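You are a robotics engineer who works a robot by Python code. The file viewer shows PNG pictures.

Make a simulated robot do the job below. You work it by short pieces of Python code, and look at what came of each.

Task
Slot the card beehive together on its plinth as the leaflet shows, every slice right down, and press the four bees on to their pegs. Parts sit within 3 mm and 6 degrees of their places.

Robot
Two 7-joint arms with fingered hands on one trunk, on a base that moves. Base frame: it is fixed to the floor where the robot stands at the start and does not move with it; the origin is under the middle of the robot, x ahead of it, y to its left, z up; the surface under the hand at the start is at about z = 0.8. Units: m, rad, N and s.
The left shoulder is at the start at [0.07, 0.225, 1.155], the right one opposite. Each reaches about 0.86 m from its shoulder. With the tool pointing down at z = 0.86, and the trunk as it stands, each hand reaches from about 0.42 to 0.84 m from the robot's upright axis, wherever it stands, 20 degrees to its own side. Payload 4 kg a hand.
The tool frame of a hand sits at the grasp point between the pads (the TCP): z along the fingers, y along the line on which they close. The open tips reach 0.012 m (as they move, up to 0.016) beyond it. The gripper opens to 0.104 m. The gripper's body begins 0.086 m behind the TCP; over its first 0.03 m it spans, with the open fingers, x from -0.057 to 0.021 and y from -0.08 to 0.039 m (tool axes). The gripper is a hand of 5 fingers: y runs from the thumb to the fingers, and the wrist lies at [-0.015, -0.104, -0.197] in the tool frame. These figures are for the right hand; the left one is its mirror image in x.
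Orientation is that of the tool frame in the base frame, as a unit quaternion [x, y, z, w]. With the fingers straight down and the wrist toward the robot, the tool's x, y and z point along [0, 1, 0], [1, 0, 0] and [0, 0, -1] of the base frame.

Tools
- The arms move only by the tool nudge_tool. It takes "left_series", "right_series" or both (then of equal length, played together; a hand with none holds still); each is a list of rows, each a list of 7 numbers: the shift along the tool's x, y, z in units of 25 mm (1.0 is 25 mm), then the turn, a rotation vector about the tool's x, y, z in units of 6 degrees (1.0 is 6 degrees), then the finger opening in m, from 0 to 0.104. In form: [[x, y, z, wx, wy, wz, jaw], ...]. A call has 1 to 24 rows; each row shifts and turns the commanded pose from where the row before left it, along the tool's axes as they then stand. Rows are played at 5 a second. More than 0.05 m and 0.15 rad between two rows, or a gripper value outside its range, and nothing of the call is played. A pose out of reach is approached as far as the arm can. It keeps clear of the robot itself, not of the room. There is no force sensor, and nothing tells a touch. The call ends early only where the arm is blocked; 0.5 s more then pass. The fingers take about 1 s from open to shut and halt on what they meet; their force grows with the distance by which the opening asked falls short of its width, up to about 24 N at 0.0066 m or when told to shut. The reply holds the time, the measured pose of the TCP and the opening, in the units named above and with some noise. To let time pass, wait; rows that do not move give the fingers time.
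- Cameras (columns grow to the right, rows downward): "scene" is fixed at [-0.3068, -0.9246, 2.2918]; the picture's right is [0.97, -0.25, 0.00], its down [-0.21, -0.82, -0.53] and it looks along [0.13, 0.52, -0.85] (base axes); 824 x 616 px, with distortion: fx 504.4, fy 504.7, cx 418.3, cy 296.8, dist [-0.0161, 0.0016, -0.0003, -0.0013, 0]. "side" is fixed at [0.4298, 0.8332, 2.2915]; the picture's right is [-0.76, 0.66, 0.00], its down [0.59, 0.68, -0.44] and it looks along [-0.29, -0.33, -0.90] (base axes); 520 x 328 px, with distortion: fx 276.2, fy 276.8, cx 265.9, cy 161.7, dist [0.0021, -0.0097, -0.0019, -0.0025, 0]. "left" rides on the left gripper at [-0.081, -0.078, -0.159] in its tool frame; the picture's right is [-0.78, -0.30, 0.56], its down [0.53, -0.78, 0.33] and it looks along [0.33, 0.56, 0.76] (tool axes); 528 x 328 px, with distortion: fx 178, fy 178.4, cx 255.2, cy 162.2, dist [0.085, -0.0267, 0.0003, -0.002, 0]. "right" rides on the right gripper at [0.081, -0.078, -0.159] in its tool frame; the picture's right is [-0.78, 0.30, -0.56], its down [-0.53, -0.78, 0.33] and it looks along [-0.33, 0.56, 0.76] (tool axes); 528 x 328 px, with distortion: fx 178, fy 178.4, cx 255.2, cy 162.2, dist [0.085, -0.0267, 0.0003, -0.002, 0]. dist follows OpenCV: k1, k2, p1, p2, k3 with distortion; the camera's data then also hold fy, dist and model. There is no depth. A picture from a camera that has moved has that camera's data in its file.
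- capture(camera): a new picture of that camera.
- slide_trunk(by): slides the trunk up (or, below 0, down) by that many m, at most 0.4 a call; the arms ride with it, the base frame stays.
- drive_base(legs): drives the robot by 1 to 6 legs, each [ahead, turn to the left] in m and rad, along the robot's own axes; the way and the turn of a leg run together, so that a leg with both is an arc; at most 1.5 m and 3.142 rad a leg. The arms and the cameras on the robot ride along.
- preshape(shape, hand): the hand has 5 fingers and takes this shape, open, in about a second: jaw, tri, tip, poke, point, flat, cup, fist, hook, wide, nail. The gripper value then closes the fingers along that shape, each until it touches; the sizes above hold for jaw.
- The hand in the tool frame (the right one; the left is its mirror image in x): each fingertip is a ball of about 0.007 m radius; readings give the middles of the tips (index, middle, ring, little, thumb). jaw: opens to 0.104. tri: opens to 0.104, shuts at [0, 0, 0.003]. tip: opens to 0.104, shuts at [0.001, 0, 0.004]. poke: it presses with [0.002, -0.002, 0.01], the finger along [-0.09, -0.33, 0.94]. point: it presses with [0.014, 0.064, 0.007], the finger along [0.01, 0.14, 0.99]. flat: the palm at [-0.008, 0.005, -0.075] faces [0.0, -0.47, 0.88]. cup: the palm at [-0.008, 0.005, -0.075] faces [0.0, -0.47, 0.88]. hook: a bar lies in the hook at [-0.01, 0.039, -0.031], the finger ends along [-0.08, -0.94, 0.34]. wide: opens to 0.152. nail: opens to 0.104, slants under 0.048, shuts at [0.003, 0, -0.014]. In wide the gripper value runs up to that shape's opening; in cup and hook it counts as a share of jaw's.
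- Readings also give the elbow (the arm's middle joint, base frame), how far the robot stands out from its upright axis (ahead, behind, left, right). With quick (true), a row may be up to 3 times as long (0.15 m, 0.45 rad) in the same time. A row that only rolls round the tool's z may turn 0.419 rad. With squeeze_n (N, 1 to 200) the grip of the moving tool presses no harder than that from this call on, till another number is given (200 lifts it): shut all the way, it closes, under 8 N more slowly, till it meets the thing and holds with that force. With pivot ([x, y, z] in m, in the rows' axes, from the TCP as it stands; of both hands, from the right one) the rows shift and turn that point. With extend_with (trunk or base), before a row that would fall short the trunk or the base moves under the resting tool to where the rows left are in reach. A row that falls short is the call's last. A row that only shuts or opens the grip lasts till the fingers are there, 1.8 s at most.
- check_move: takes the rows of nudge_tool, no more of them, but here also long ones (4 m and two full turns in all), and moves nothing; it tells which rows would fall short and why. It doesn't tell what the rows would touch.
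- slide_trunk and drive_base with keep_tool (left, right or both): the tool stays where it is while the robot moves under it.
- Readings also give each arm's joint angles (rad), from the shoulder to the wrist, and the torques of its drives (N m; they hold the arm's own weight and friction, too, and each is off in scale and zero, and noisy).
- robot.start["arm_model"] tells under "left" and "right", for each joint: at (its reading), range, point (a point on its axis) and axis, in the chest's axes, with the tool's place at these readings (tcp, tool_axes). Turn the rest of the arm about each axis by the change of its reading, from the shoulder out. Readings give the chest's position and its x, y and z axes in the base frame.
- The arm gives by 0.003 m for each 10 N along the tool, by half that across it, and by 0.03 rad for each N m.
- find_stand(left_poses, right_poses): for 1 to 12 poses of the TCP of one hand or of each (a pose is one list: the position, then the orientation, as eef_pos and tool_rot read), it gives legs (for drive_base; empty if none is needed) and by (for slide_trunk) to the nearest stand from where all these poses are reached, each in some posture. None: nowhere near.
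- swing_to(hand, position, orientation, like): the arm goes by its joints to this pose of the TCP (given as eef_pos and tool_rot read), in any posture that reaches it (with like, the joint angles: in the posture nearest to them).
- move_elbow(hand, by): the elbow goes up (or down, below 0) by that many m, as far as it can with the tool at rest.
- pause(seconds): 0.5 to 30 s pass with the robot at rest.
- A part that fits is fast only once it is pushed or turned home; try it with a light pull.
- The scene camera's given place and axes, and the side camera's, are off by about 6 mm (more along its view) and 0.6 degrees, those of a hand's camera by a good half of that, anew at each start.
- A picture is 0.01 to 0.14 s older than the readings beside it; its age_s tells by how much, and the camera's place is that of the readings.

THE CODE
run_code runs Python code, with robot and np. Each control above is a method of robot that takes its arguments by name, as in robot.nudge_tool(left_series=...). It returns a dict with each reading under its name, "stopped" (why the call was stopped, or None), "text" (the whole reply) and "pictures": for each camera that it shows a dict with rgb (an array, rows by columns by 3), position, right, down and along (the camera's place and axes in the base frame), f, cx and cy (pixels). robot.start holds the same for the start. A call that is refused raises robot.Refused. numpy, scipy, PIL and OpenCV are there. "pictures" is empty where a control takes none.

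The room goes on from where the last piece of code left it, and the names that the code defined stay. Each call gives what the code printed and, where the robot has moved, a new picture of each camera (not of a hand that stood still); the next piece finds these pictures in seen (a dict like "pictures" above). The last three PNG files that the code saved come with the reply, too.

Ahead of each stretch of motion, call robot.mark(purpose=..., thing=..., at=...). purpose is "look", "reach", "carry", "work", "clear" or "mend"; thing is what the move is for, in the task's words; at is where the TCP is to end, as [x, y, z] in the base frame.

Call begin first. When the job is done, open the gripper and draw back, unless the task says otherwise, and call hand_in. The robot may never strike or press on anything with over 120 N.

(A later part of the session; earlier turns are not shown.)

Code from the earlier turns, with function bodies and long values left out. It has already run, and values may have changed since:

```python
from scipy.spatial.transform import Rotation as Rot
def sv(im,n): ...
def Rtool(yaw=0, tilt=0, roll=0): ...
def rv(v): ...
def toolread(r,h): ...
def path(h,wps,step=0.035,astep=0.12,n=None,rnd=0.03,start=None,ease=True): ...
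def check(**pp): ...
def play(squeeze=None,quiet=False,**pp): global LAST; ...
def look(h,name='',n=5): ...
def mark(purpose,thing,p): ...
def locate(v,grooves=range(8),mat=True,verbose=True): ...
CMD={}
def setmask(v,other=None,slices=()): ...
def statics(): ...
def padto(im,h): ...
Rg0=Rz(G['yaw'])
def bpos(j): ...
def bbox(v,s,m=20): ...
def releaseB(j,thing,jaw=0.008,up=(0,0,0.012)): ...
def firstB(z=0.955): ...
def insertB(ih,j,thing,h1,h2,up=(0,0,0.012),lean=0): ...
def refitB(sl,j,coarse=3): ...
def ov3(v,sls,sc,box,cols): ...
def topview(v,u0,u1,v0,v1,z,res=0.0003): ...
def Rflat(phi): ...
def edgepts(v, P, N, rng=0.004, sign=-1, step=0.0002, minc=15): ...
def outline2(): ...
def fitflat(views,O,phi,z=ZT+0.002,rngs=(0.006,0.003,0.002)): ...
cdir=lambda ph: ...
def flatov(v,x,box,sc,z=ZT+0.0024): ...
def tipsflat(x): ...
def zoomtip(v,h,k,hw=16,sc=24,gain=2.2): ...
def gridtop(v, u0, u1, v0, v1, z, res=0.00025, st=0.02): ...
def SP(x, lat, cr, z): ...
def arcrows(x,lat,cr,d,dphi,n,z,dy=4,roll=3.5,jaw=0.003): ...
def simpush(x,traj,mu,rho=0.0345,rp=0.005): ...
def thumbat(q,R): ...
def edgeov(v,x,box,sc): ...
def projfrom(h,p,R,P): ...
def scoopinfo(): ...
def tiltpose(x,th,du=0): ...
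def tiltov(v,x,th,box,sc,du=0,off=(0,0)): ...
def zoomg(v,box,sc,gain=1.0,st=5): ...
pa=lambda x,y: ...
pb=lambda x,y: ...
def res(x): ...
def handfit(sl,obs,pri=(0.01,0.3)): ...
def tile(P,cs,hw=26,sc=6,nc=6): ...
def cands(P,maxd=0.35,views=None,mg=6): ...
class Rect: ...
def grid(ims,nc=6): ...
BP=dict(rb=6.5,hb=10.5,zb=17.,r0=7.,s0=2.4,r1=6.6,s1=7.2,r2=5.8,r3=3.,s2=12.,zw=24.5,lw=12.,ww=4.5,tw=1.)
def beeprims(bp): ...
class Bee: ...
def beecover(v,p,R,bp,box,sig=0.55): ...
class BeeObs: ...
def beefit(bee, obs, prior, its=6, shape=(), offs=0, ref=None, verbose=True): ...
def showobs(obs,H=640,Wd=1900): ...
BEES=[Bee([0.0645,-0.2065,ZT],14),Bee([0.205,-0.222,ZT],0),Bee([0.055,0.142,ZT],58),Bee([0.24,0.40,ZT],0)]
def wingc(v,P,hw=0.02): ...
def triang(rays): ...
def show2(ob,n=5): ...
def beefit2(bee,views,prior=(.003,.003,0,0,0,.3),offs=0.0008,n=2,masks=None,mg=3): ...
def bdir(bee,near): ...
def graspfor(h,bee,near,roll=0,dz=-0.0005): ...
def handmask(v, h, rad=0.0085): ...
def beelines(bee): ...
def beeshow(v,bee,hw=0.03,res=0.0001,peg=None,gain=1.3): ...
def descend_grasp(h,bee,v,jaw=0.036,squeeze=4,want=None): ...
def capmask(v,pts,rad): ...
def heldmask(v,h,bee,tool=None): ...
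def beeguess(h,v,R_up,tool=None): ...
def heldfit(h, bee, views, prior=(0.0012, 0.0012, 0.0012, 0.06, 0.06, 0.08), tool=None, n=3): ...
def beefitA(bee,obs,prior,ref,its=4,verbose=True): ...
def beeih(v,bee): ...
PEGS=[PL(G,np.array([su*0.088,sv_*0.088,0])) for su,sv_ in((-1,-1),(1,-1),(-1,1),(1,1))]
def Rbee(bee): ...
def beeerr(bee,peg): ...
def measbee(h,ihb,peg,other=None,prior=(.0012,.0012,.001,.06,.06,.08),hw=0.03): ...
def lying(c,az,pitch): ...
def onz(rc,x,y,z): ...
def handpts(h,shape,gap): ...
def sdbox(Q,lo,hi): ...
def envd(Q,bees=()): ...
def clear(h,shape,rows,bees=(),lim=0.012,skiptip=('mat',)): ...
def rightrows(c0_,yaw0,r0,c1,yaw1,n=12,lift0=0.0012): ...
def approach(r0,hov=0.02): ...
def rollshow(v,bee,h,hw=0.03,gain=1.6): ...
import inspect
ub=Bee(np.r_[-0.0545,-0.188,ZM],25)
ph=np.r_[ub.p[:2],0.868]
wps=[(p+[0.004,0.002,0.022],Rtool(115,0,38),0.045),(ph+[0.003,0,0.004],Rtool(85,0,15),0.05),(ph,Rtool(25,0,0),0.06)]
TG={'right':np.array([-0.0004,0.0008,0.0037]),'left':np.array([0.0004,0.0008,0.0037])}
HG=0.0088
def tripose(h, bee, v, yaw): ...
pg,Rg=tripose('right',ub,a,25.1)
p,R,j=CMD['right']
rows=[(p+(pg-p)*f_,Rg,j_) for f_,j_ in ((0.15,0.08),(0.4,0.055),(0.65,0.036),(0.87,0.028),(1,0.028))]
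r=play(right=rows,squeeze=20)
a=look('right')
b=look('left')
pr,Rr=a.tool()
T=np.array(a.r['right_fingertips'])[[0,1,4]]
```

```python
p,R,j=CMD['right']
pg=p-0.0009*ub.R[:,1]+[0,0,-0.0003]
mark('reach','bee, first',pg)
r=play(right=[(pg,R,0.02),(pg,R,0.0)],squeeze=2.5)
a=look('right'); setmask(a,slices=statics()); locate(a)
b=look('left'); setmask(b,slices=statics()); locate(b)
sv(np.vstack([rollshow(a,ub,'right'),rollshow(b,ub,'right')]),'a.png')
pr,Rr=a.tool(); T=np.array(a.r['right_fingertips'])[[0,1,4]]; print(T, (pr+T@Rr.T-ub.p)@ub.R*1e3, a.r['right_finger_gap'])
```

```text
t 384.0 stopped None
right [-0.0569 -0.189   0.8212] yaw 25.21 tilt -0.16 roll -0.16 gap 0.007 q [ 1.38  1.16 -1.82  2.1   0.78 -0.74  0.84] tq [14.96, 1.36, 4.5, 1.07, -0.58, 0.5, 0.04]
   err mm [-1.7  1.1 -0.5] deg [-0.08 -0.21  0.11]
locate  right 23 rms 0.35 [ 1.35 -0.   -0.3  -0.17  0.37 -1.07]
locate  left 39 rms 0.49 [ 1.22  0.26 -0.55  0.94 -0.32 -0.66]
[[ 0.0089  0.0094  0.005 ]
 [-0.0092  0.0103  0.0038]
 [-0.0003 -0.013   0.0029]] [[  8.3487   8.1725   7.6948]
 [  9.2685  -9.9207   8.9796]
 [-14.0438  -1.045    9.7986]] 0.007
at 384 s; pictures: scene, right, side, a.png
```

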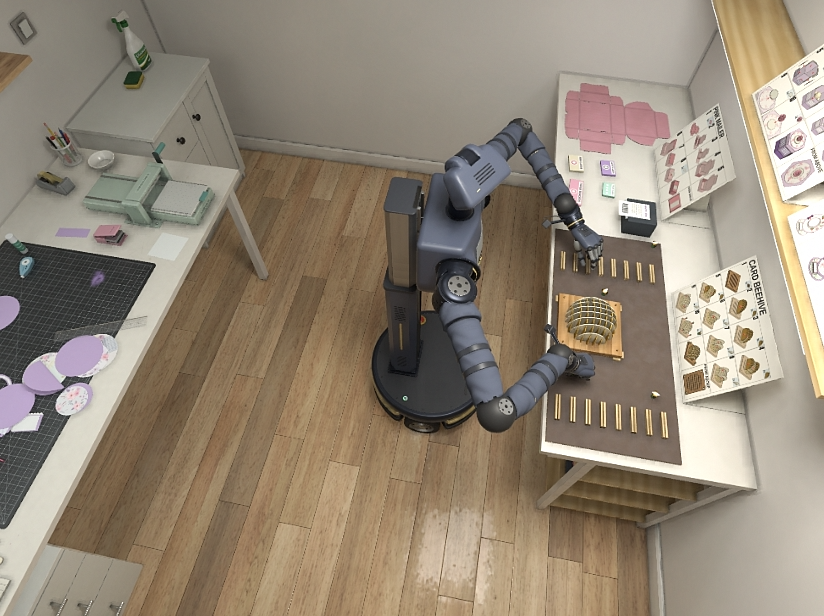

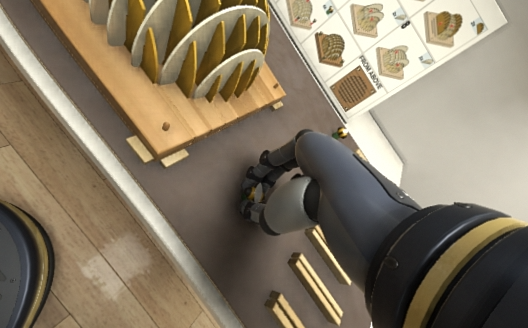

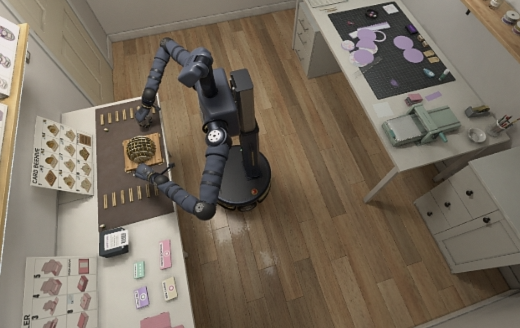

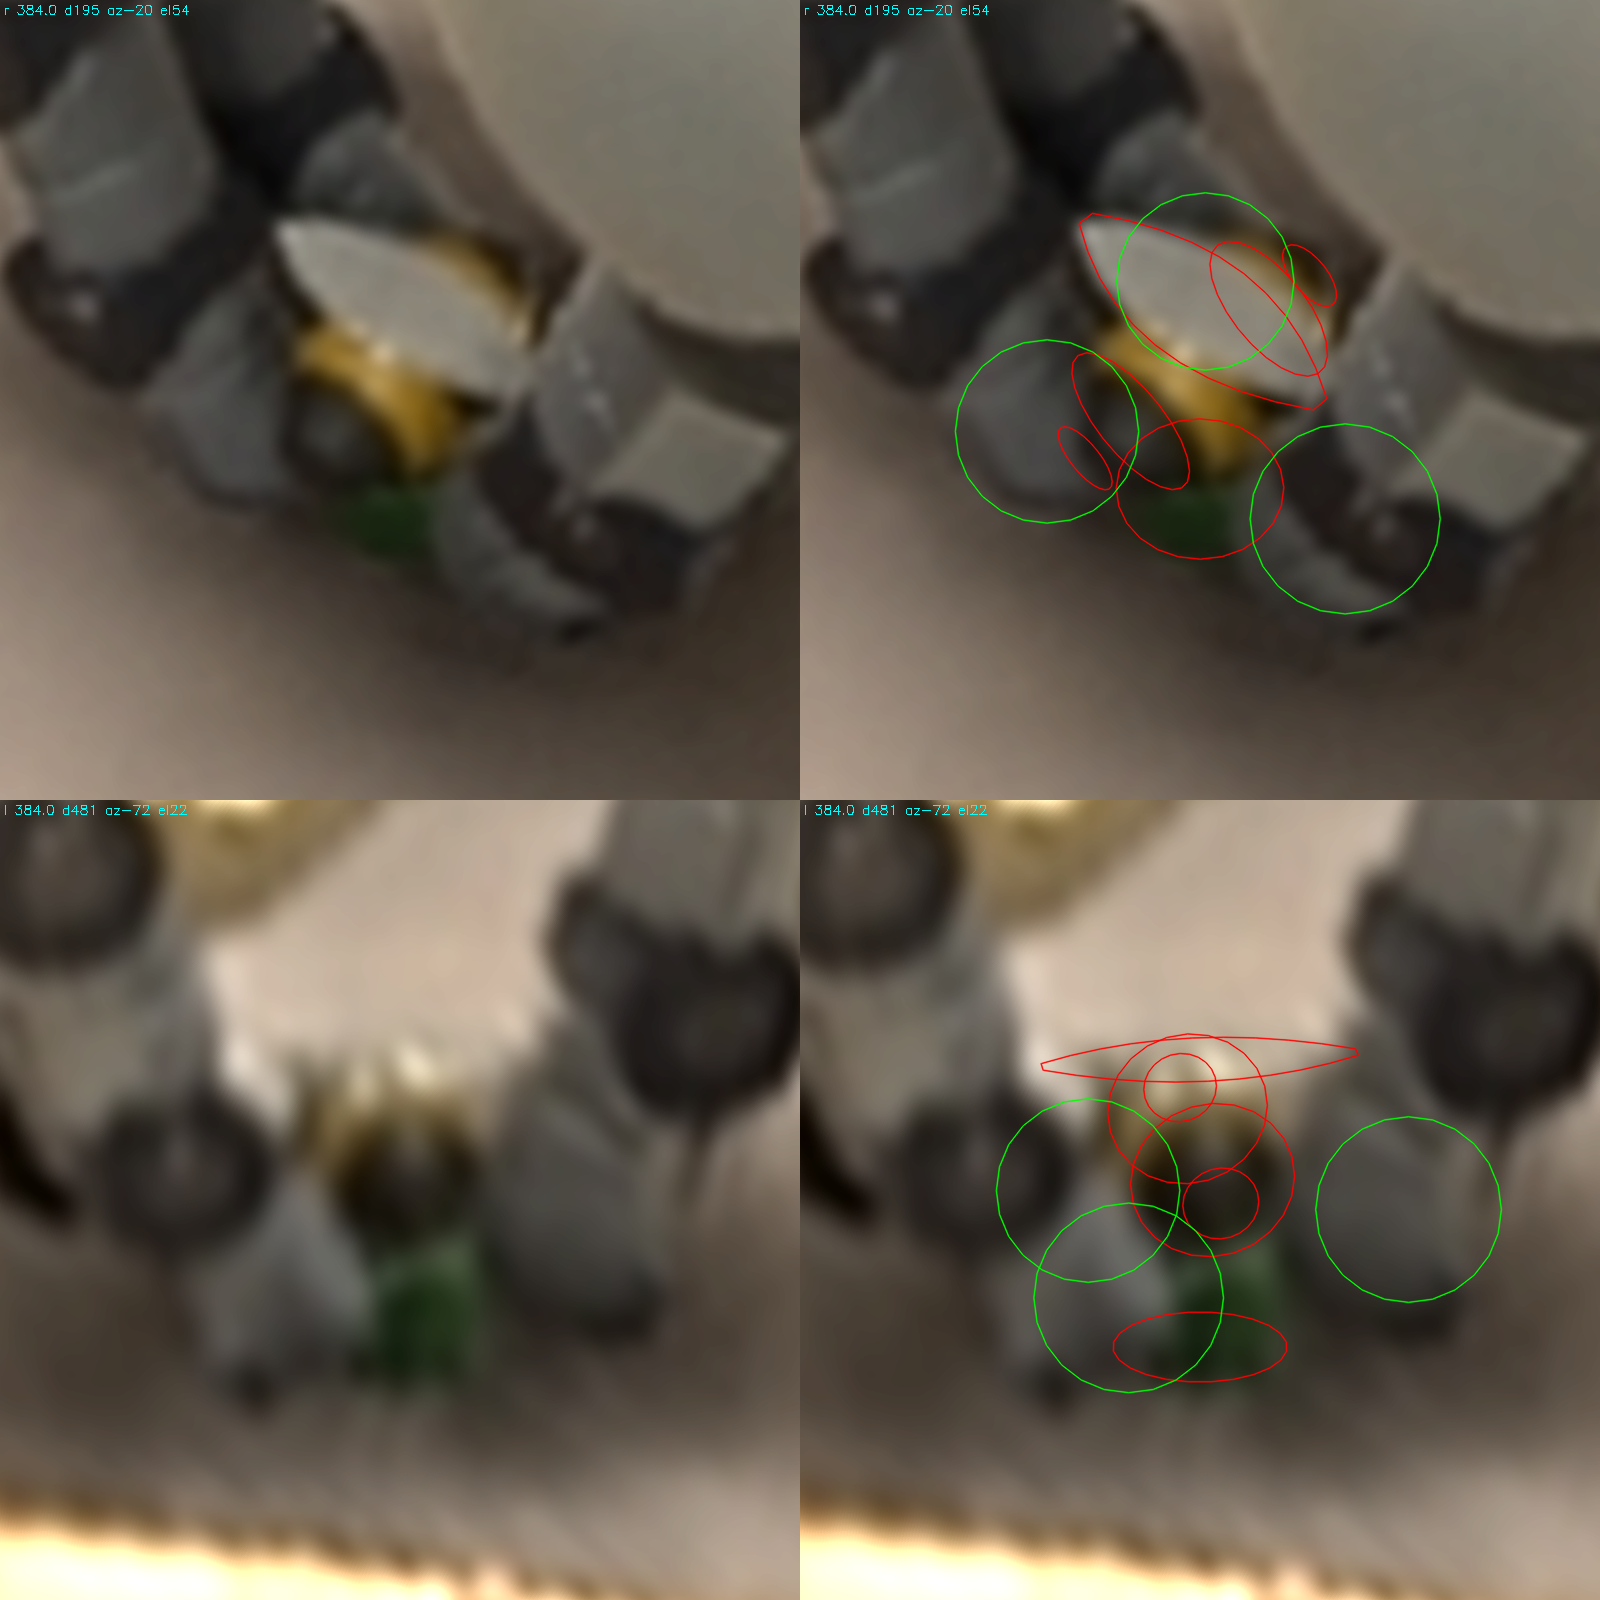

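```python
def heldmask(v,h,bee,tool=None):
    p,R=tool if tool else (v.tool() if v.h==h else toolread(v.r,h)); T=np.array(v.r[h+'_fingertips']); c=v.cam()[0]
    ch=[[T[i],T[i]+[0,0.008,-0.017],T[i]+[0,0.02,-0.038]] for i in (0,1)]+[[T[4],T[4]+[0,-0.003,-0.02],T[4]+[0,-0.012,-0.05]]]
    sil=np.zeros((328,528),bool); uv=v.P(bee.p[None])[0].astype(int); b=np.r_[np.maximum(uv-45,0),np.minimum(uv+45,[528,328])]
    sil[b[1]:b[3],b[0]:b[2]]=beecover(v,bee.p,bee.R,BP,b)[...,0]<0.45
    hd=(bee.p-c)[:2]; hd/=np.linalg.norm(hd); m=np.zeros((328,528),bool)
    for k,cs in enumerate(ch):
        mk=capmask(v,[p+R@q for q in cs],0.0072); near=((p+R@cs[0]-bee.p)[:2]@hd)<-0.001
        m|=mk if near else mk&~sil
    return m
def trisock(h,r):
    # centre of the circle through the three tips, in the tool's x,y; and the tips' mean z
    T=np.array(r[h+'_fingertips'])[[0,1,4]]; A=2*(T[1:,:2]-T[0,:2]); c=np.linalg.solve(A,(T[1:,:2]**2).sum(1)-(T[0,:2]**2).sum())
    return np.r_[c,T[:,2].mean()],np.linalg.norm(T[0,:2]-c)
def measbee(h,ihb,peg,other=None,prior=(.001,.001,.001,.06,.06,.08),hw=0.03,views=None):
    if views is None:
        a=look(h); setmask(a,slices=statics()); locate(a); views=[a]
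        if other:
            b=look(other); setmask(b,slices=statics()); locate(b); views.append(b)
    a=views[0]; pr,Rr=a.tool(); bee=Bee(pr+Rr@ihb[0],0,Rr@ihb[1]); c,rad=trisock(h,a.r)
    print('tips centre',(c*1e3).round(1),'radius %.1f'%(rad*1e3)); print('pred',end=' '); beeerr(bee,peg)
    ob=heldfit(h,bee,views,prior,tool=(pr,Rr)); beeerr(bee,peg)
    print('socket at the tips level in tool',np.round((bee.p+bee.R[:,2]*HG-pr)@Rr*1e3,1),'tips',(np.array(a.r[h+'_fingertips'])[[0,1,4]]*1e3).round(1).tolist())
    sv(np.vstack([np.hstack([beeshow(v,bee,hw=hw,res=hw/300,peg=peg),padto(padto(o.show(8)[:600,:400],600).transpose(1,0,2),400).transpose(1,0,2)]) for v,o in zip(views,ob)]),'a.png')
    bee.views=views; return bee,beeih(a,bee)
hb,ihb=measbee('right',beeih(a,ub),PEGS[0],views=[a,b])
```

```text
tips centre [-0.6  0.2  3.9] radius 13.2
pred socket: du 37.92 dv -96.91 h -20.62 | tilt u -0.0 v 0.0 | heading 25.5
p [ -54.4 -188.8  808. ] body dir -61.2 tilt(u,v) 0.8 1.6 rms [6.4, 7.9] sd [0.42 0.31 0.49 2.18 2.09 1.88]
socket: du 37.75 dv -97.91 h -20.62 | tilt u 0.8 v 1.6 | heading 29.3
socket at the tips level in tool [0.1 0.7 3.9] tips [[8.9, 9.4, 5.0], [-9.2, 10.3, 3.8], [-0.3, -13.0, 2.9]]
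at 384 s; pictures: a.png
```

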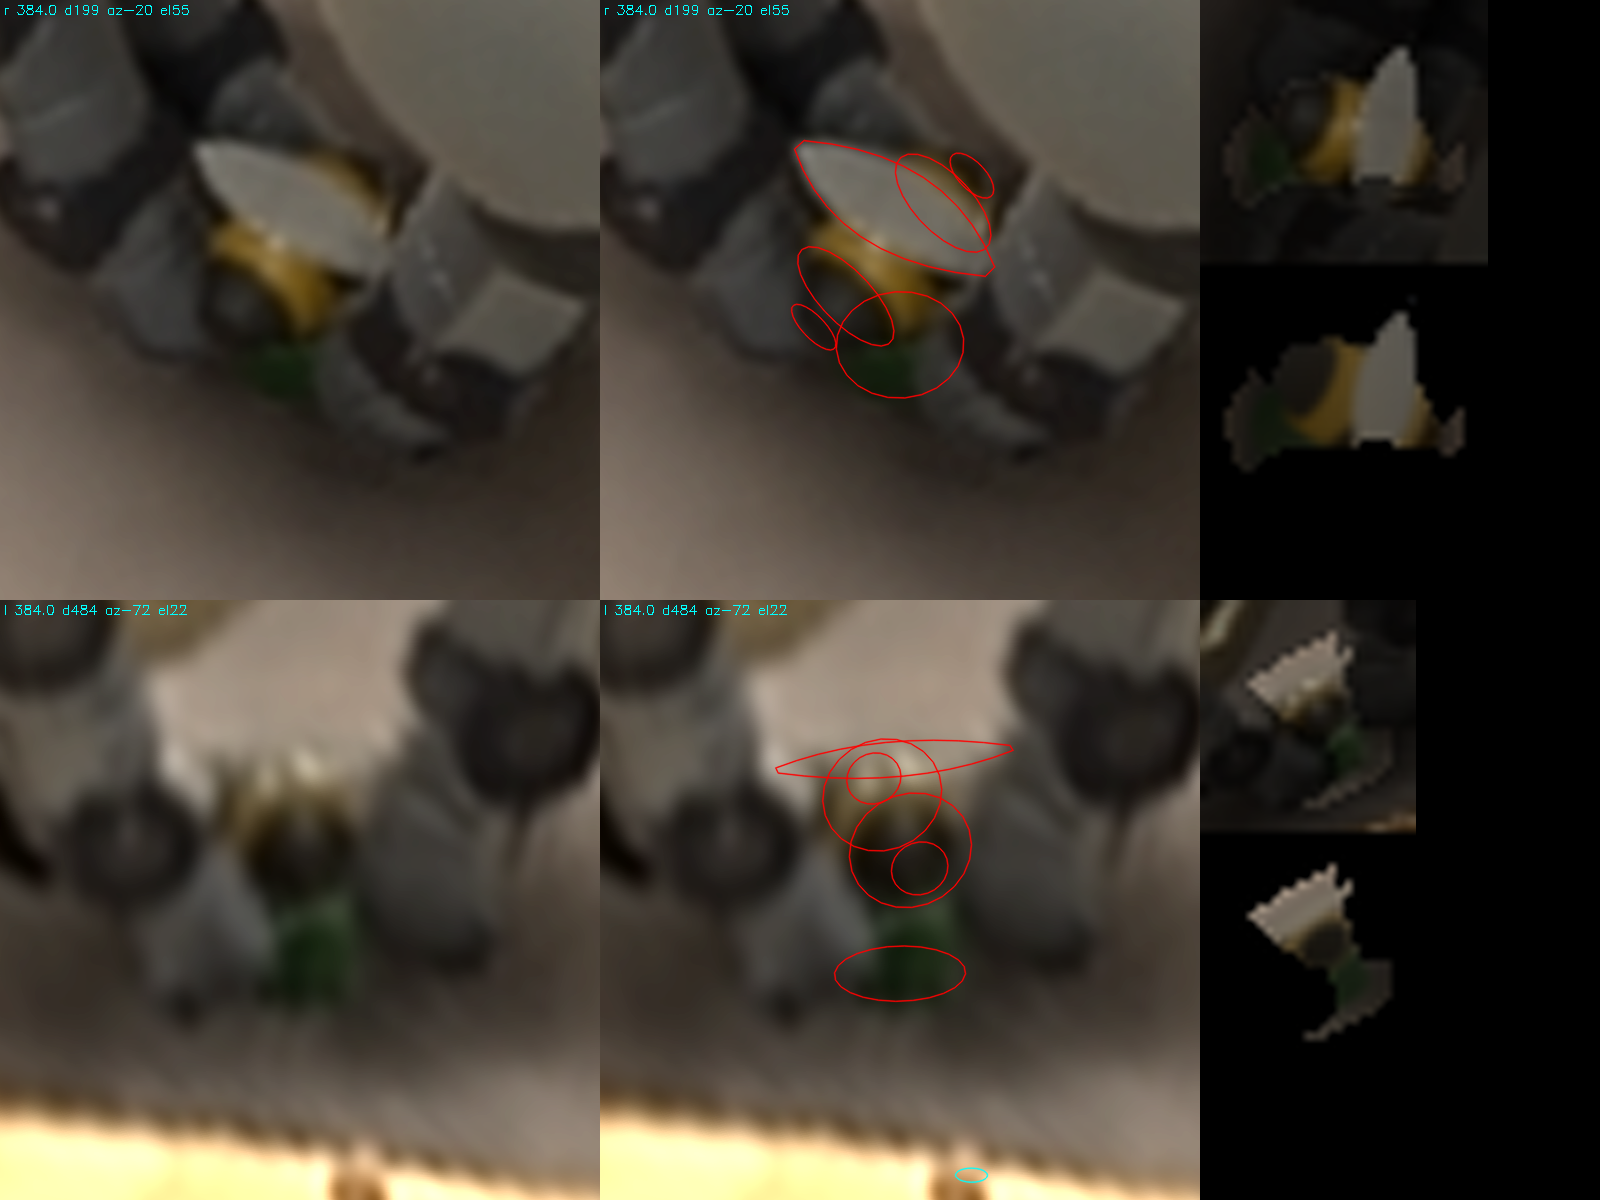

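```python
def hoverpose(h,ihb,peg,hgt,off,Rb=None,lean=1.0):
    Rb=Rg0 if Rb is None else Rb
    R=Rb@ihb[1].T; return peg+[0,0,hgt]-R@ihb[0]+off,R
p,R,j=CMD['right']; off=p-a.tool()[0]; print(off)
ihs=(ihb[0],ihb[1])
ph,Rh=hoverpose('right',ihb,PEGS[0],0.0125,off); print(ph,Rot.from_matrix(Rtool(0,0,0).T@Rh).as_rotvec(degrees=True))
wps=[(p+[0,0,0.02],R,0.0),(np.r_[(p+(ph-p)*0.4)[:2],ph[2]+0.004],Rtool(14,0,0),0.0),(ph,Rh,0.0)]
rows=path('right',wps,step=0.018,rnd=0.015)
print(len(rows),check(right=rows)['text'][:30]); clear('right','tri',rows)
mark('carry','bee, first',ph)
r=play(right=rows,squeeze=2.5)
hb,ihb=measbee('right',ihb,PEGS[0],other='left')
```

```text
[-0.0003 -0.0012  0.0009]
[-0.0924 -0.0918  0.8548] [-1.5573  0.7558  4.0911]
every row is in reach
right fingertips at the last pose, as now bent (base frame): [[0.364, -0.293, 0.849], [0.355, -0.309, 0.849], [0.331, -0.315, 0.909], [0.325, -0.324, 0.915], [0.339, -0.291, 0.85]]
9 every row is in reach
right fi
clearance mm: all > 12
t 386.3 stopped None
right [-0.092  -0.0904  0.853 ] yaw -4.16 tilt -1.69 roll 0.59 gap 0.0062 q [ 1.31  0.78 -1.72  2.31  0.53 -1.51  1.7 ] tq [17.49, 1.5, 4.73, 1.62, -1.09, 0.01, 0.04]
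   err mm [ 0.4  1.4 -1.8] deg [-0.23 -0.14 -0.06]
locate  right 35 rms 0.33 [ 0.95  0.28  0.29  0.1  -0.09  0.33]
locate  left 31 rms 0.47 [ 1.09  0.01 -0.27  0.66 -0.03 -0.79]
tips centre [-0.5  0.9  3.5] radius 12.5
pred socket: du 0.99 dv 1.47 h 11.50 | tilt u -0.2 v 0.3 | heading 0.0
p [-89.2 -89.7 839.9] body dir -83.4 tilt(u,v) -2.1 3.8 rms [7.7, 11.1] sd [0.36 0.39 0.44 1.75 1.98 2.21]
socket: du 2.15 dv 0.90 h 11.27 | tilt u -2.1 v 3.7 | heading 7.0
socket at the tips level in tool [0.1 1.5 4.2] tips [[9.3, 8.8, 3.6], [-9.3, 9.8, 4.2], [1.4, -11.5, 2.8]]
at 386 s; pictures: scene, right, side, a.png
```

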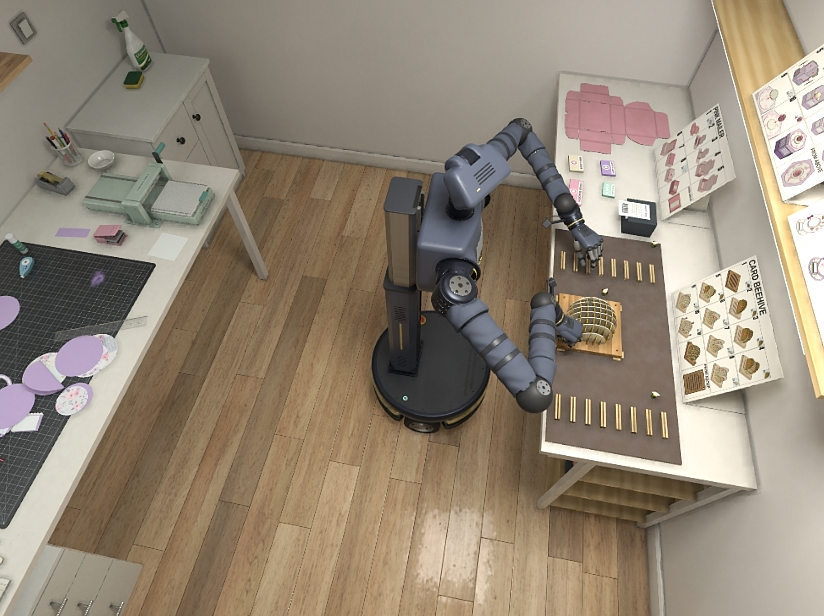

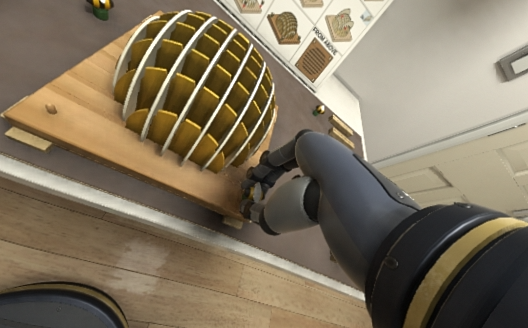

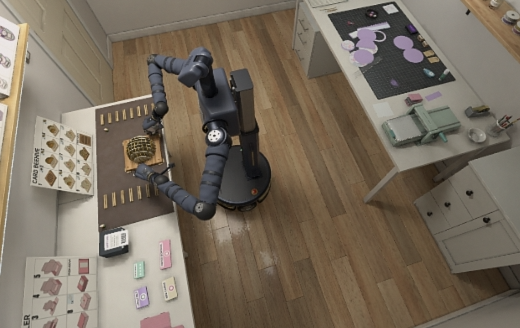

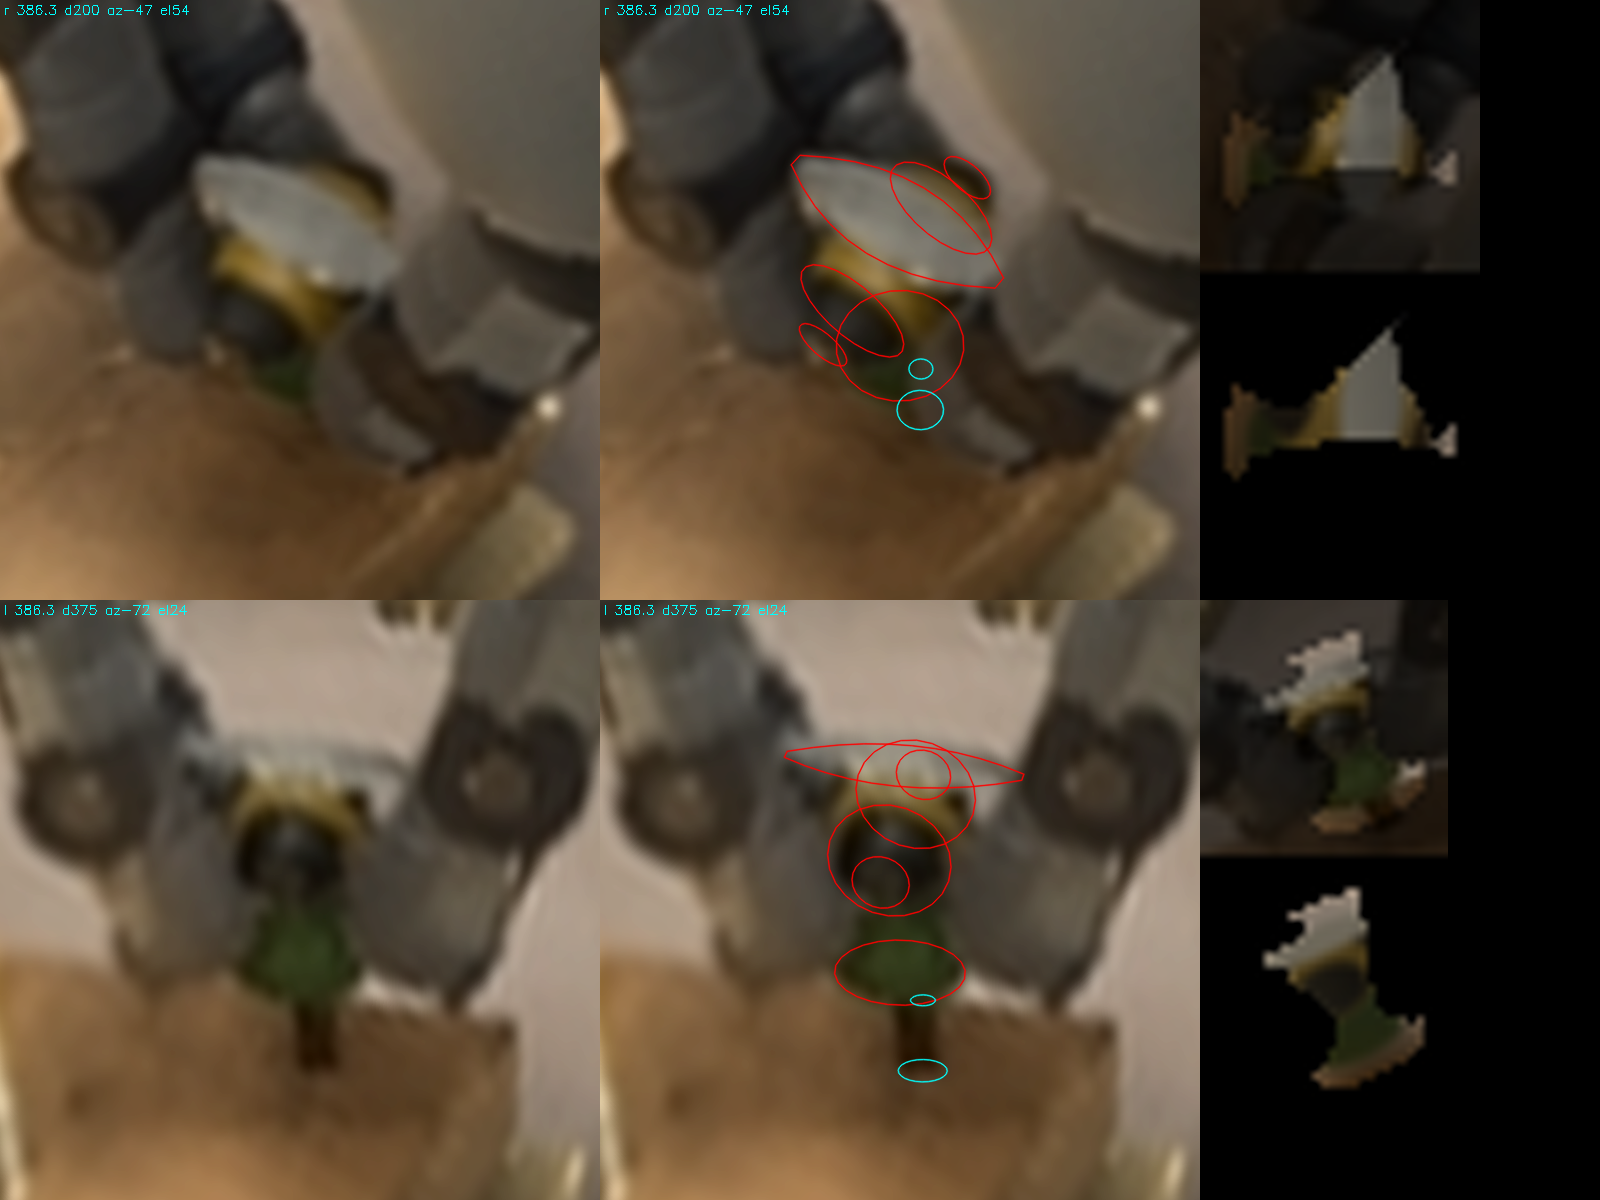

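```python
def corrpose(h,bee,ihb,peg,hgt,gt=0.7,gh=0.9,dxy=(0,0)):
    # command that brings the socket over the peg at that height; only a share of the tilt and heading is taken out
    p,R,j=CMD[h]; pr,Rr=bee.views[0].tool(); w=Rot.from_matrix(Rbee(bee)@bee.R.T).as_rotvec()*[gt,gt,gh]; Q=rv(w)
    pn=peg+[dxy[0],dxy[1],hgt]+Q@(pr-bee.p); return pn+(p-pr),Q@R
p,R,j=CMD['right']
p1,R1=corrpose('right',hb,ihb,PEGS[0],0.0105,dxy=(0.0003,0))
rows=[(p1,R1,0.0),(p1+[0,0,-0.002],R1,0.0),(p1+[0,0,-0.0045],R1,0.0),(p1+[0,0,-0.006],R1,0.0)]
mark('carry','bee, first',rows[-1][0])
r=play(right=rows,squeeze=1.5)
hb,ihb=measbee('right',ihb,PEGS[0],other='left')
```

```text
t 387.5 stopped None
right [-0.0934 -0.0907  0.8455] yaw -10.05 tilt 0.03 roll 3.13 gap 0.0062 q [ 1.3   0.78 -1.71  2.3   0.56 -1.53  1.8 ] tq [16.74, 1.67, 4.04, 1.94, -0.94, 0.08, -0.07]
   err mm [ 0.6  2.4 -2.5] deg [-0.23 -0.03  0.44]
locate  right 36 rms 0.37 [ 0.25  0.77  0.89  0.89 -0.18 -0.26]
locate  left 30 rms 0.52 [ 1.03 -0.01 -0.19  0.29  0.01 -0.63]
tips centre [-0.5  0.4  3.5] radius 12.9
pred socket: du -0.08 dv -0.04 h 4.64 | tilt u -0.5 v 1.1 | heading 1.1
p [-91.4 -90.9 833.3] body dir -89.0 tilt(u,v) -0.6 1.9 rms [7.8, 9.2] sd [0.35 0.38 0.47 1.88 2.27 2.08]
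socket: du -0.08 dv -0.28 h 4.73 | tilt u -0.6 v 1.9 | heading 1.4
socket at the tips level in tool [-0.   1.5  4.1] tips [[9.3, 8.8, 3.6], [-9.3, 9.8, 4.2], [1.7, -12.3, 2.6]]
at 387 s; pictures: scene, right, side, a.png
```

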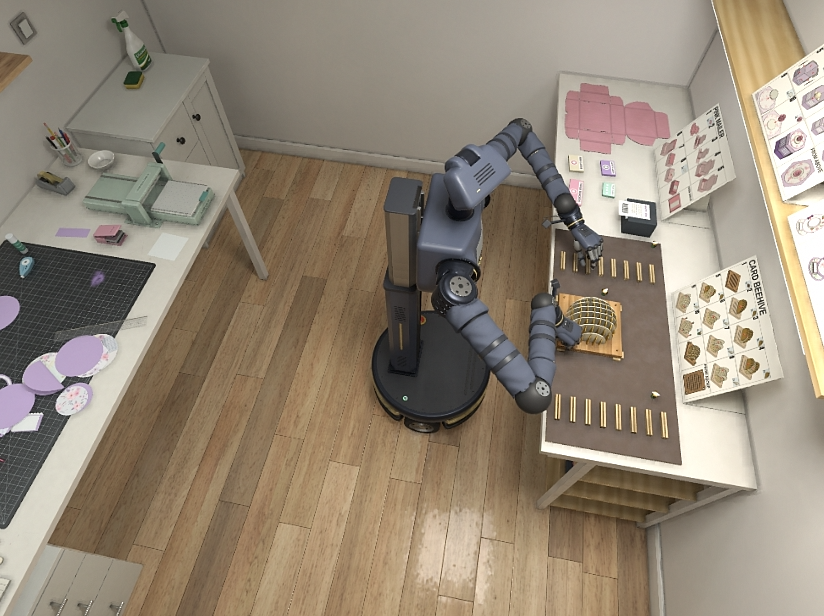

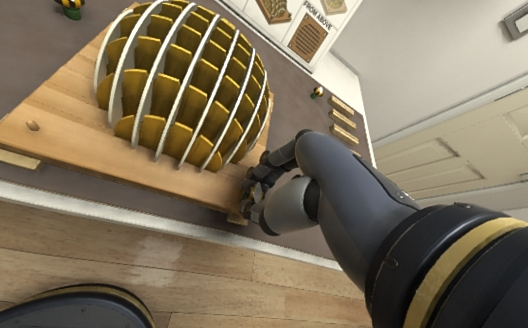

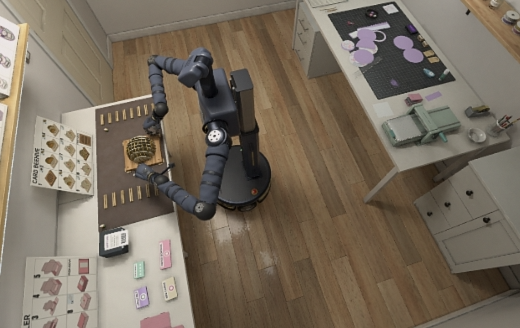

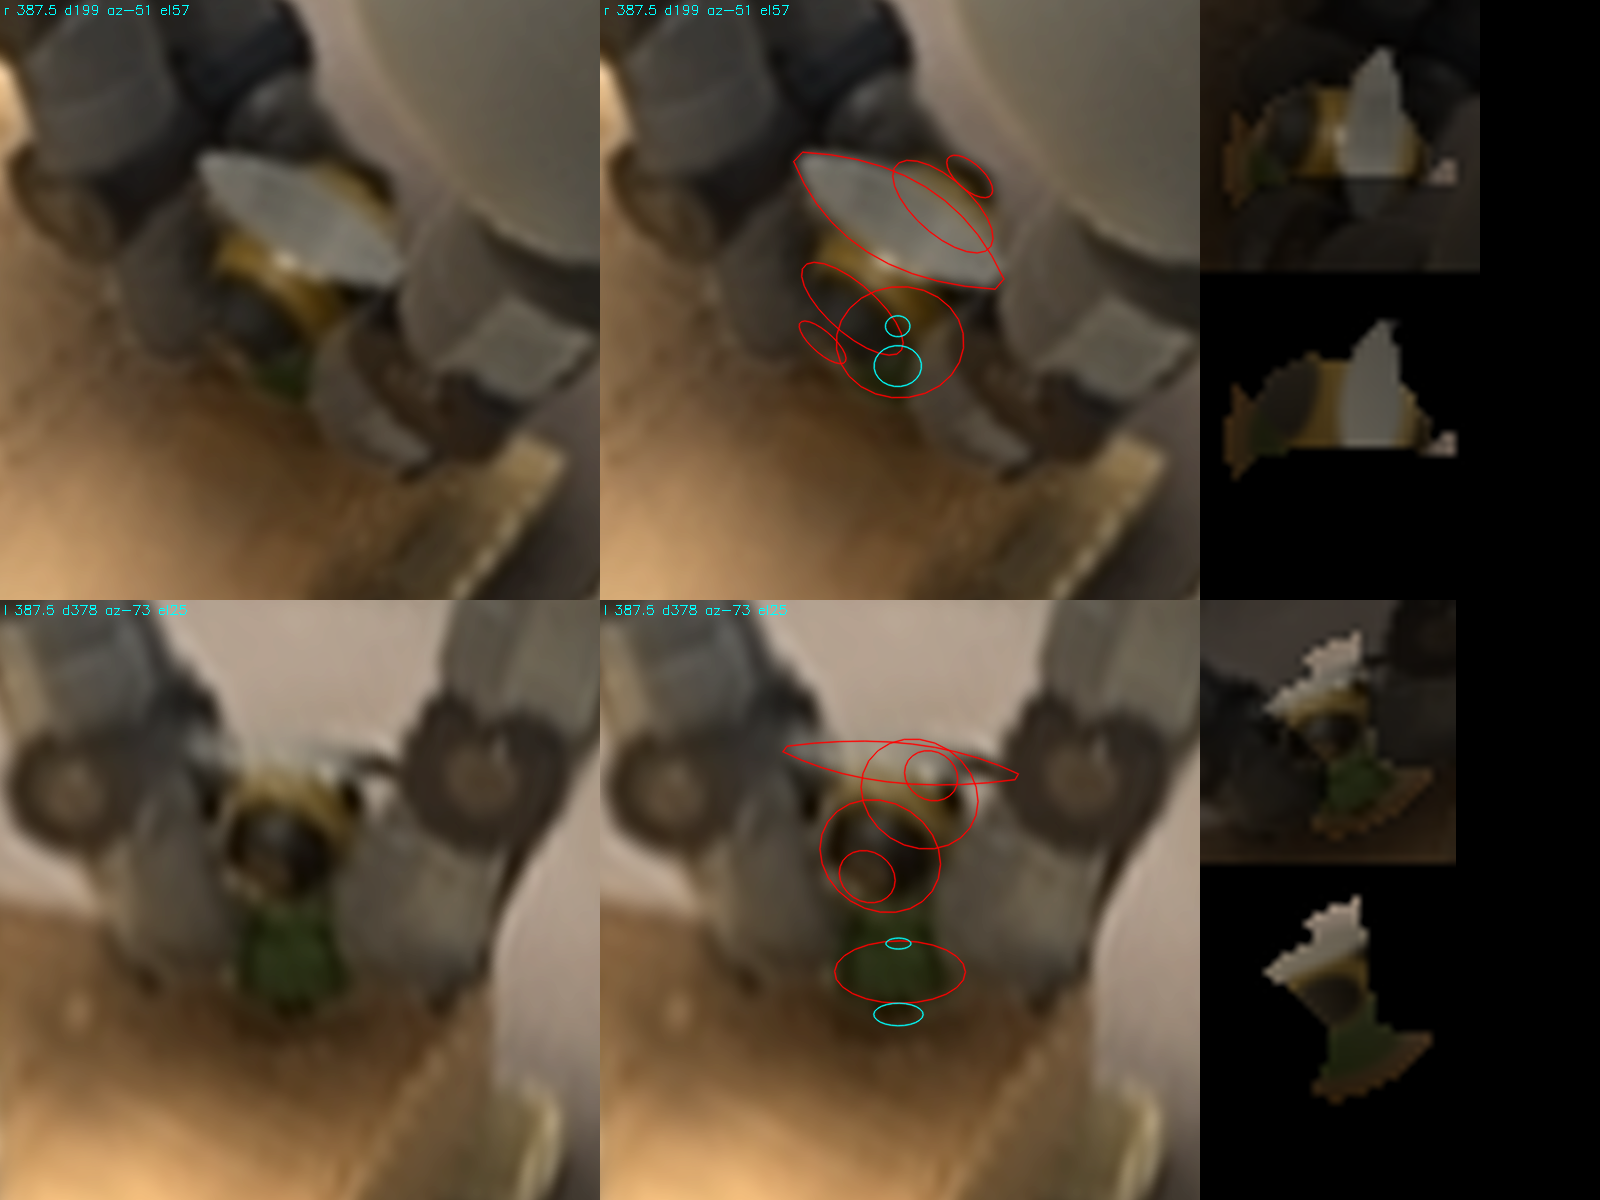

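```python
p,R,j=CMD['right']
p1,R1=corrpose('right',hb,ihb,PEGS[0],-0.0006,gt=0.5,gh=0.7,dxy=(-0.0002,0))
rows=[(p+(p1-p)*f_,R1,0.0) for f_ in (0.35,0.7,1)]
mark('work','bee, first',rows[-1][0])
r=play(right=rows,squeeze=1.5)
hb,ihb=measbee('right',ihb,PEGS[0],other='left',prior=(.001,.001,.002,.06,.06,.08))
```

```text
t 388.4 stopped None
right [-0.0924 -0.0913  0.8431] yaw -11.07 tilt 0.19 roll 4.10 gap 0.0069 q [ 1.28  0.79 -1.71  2.3   0.55 -1.52  1.82] tq [15.47, 1.34, 3.45, 1.65, -0.27, 0.11, -0.08]
   err mm [1.6 1.8 0.4] deg [-0.19 -0.32  0.42]
locate  right 35 rms 0.37 [-0.46  0.5  -0.26  0.42  1.24 -0.24]
locate  left 31 rms 0.49 [ 1.04 -0.   -0.31  0.57  0.05 -0.77]
tips centre [-0.5  0.6  3.6] radius 12.7
pred socket: du -0.04 dv -0.32 h 1.30 | tilt u -0.4 v 1.0 | heading 0.5
p [-91.5 -91.2 830.5] body dir -88.5 tilt(u,v) 1.2 1.1 rms [6.8, 7.6] sd [0.36 0.39 0.47 2.   2.2  1.89]
socket: du -0.18 dv -0.59 h 1.84 | tilt u 1.2 v 1.1 | heading 2.0
socket at the tips level in tool [-0.2  1.7  3.6] tips [[9.3, 8.8, 3.6], [-9.3, 9.8, 4.2], [1.1, -12.0, 3.0]]
at 388 s; pictures: scene, right, side, a.png
```

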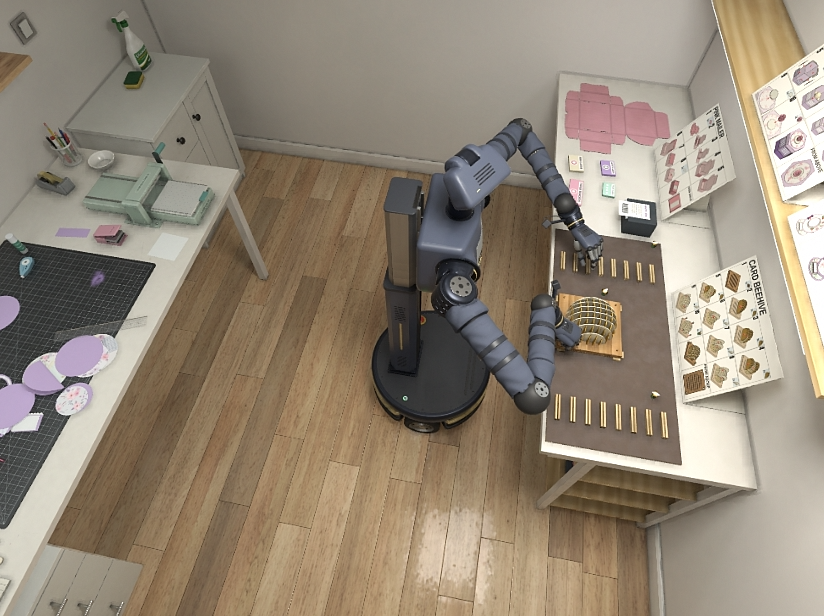

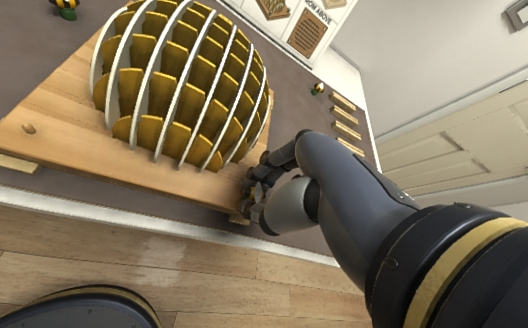

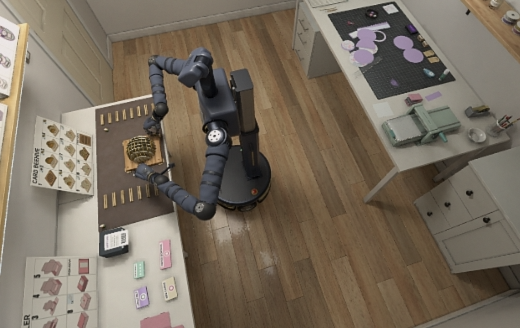

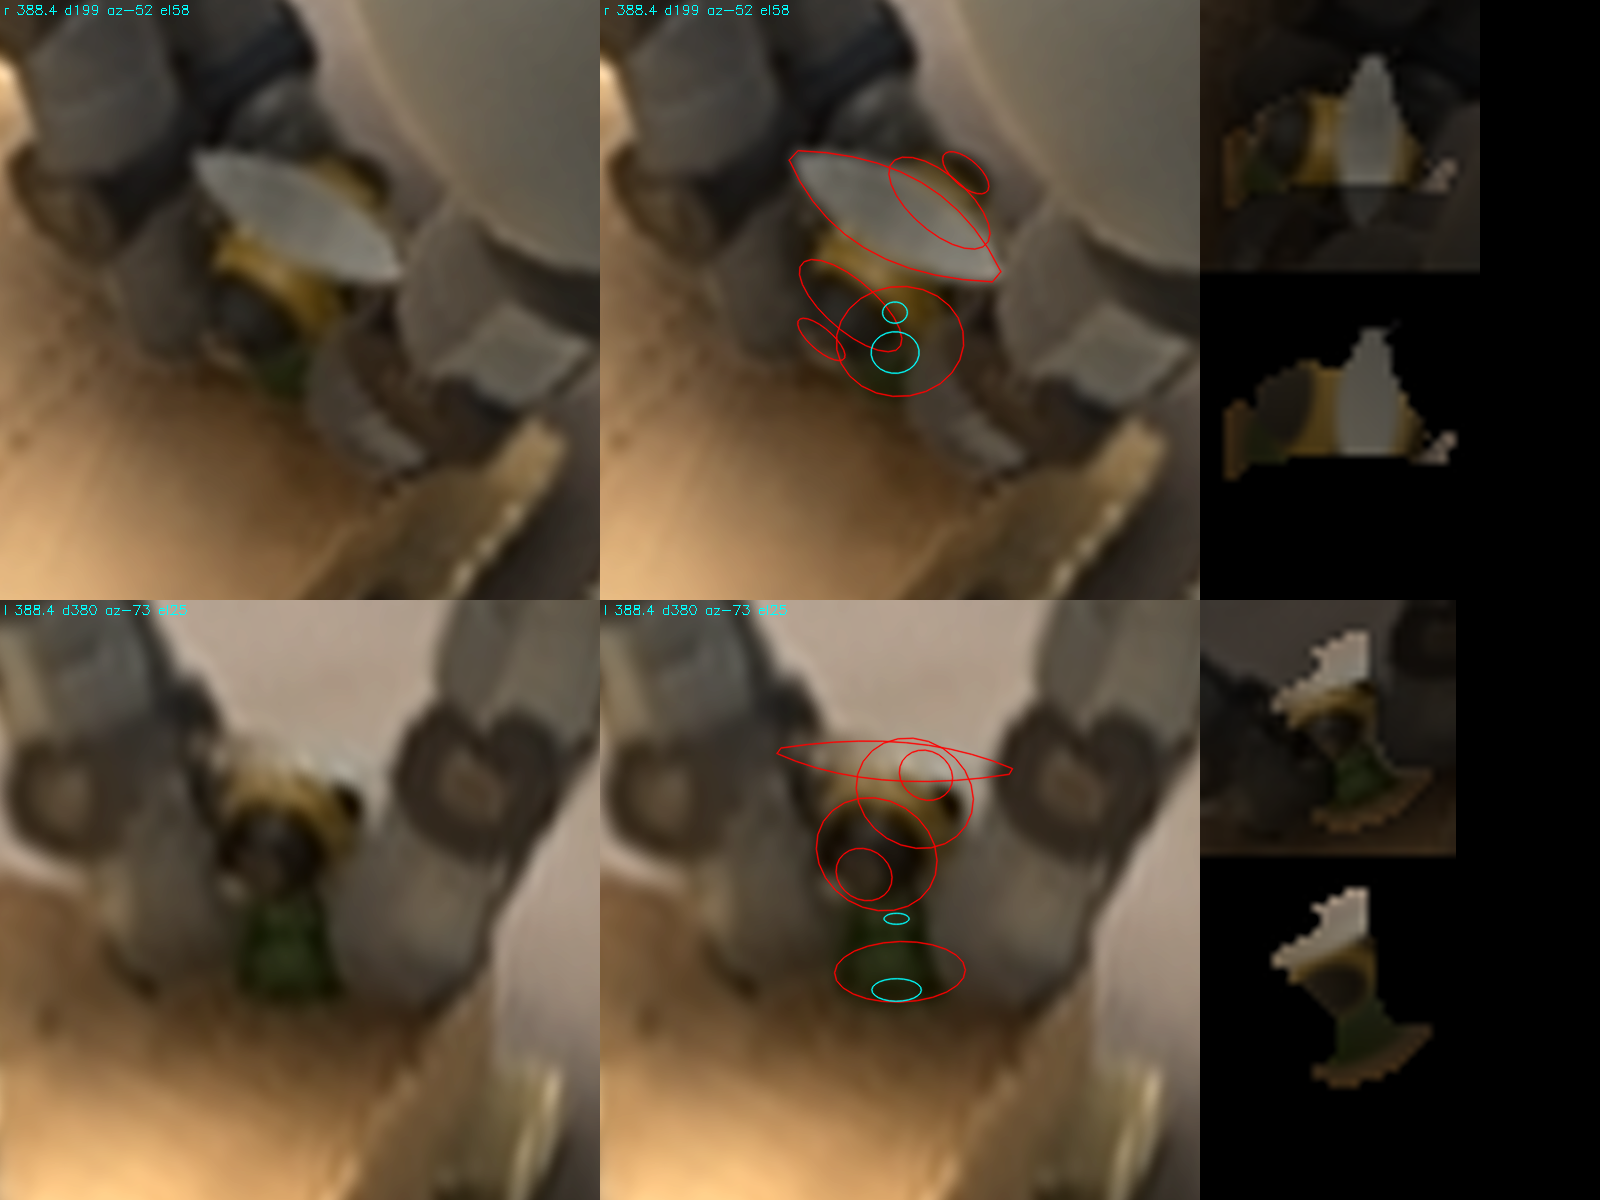

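```python
p,R,j=CMD['right']
rows=[(p,R,0.0),(p+[0,0,-0.002],R,0.0),(p+[0,0,-0.004],R,0.0)]
mark('work','bee, first',rows[-1][0])
r=play(right=rows,squeeze=6)
hb,ihb=measbee('right',ihb,PEGS[0],other='left',prior=(.001,.001,.002,.06,.06,.08))
```

```text
t 389.3 stopped None
right [-0.0935 -0.0912  0.8418] yaw -11.08 tilt -0.02 roll 4.25 gap 0.0062 q [ 1.28  0.79 -1.71  2.29  0.53 -1.52  1.82] tq [11.93, 0.97, 1.98, 1.78, 0.88, 0.14, -0.13]
   err mm [0.5 1.8 3.1] deg [-0.09 -0.56  0.41]
locate  right 33 rms 0.42 [ 0.19  0.46  0.35  0.35  0.31 -0.42]
locate  left 31 rms 0.50 [ 0.71 -0.01 -0.4   0.49  0.23 -1.06]
tips centre [0.5 0.2 3.2] radius 12.2
pred socket: du 0.18 dv -0.81 h 0.68 | tilt u 0.8 v 1.0 | heading 1.9
p [-92.  -91.3 829.8] body dir -89.9 tilt(u,v) 2.6 1.3 rms [8.6, 9.9] sd [0.35 0.37 0.45 1.85 2.12 1.82]
socket: du -0.68 dv -0.75 h 1.18 | tilt u 2.6 v 1.3 | heading 0.6
socket at the tips level in tool [-0.2  1.1  3.1] tips [[9.3, 8.8, 3.6], [-7.8, 9.2, 2.9], [1.1, -12.0, 3.0]]
at 389 s; pictures: scene, side, a.png
```

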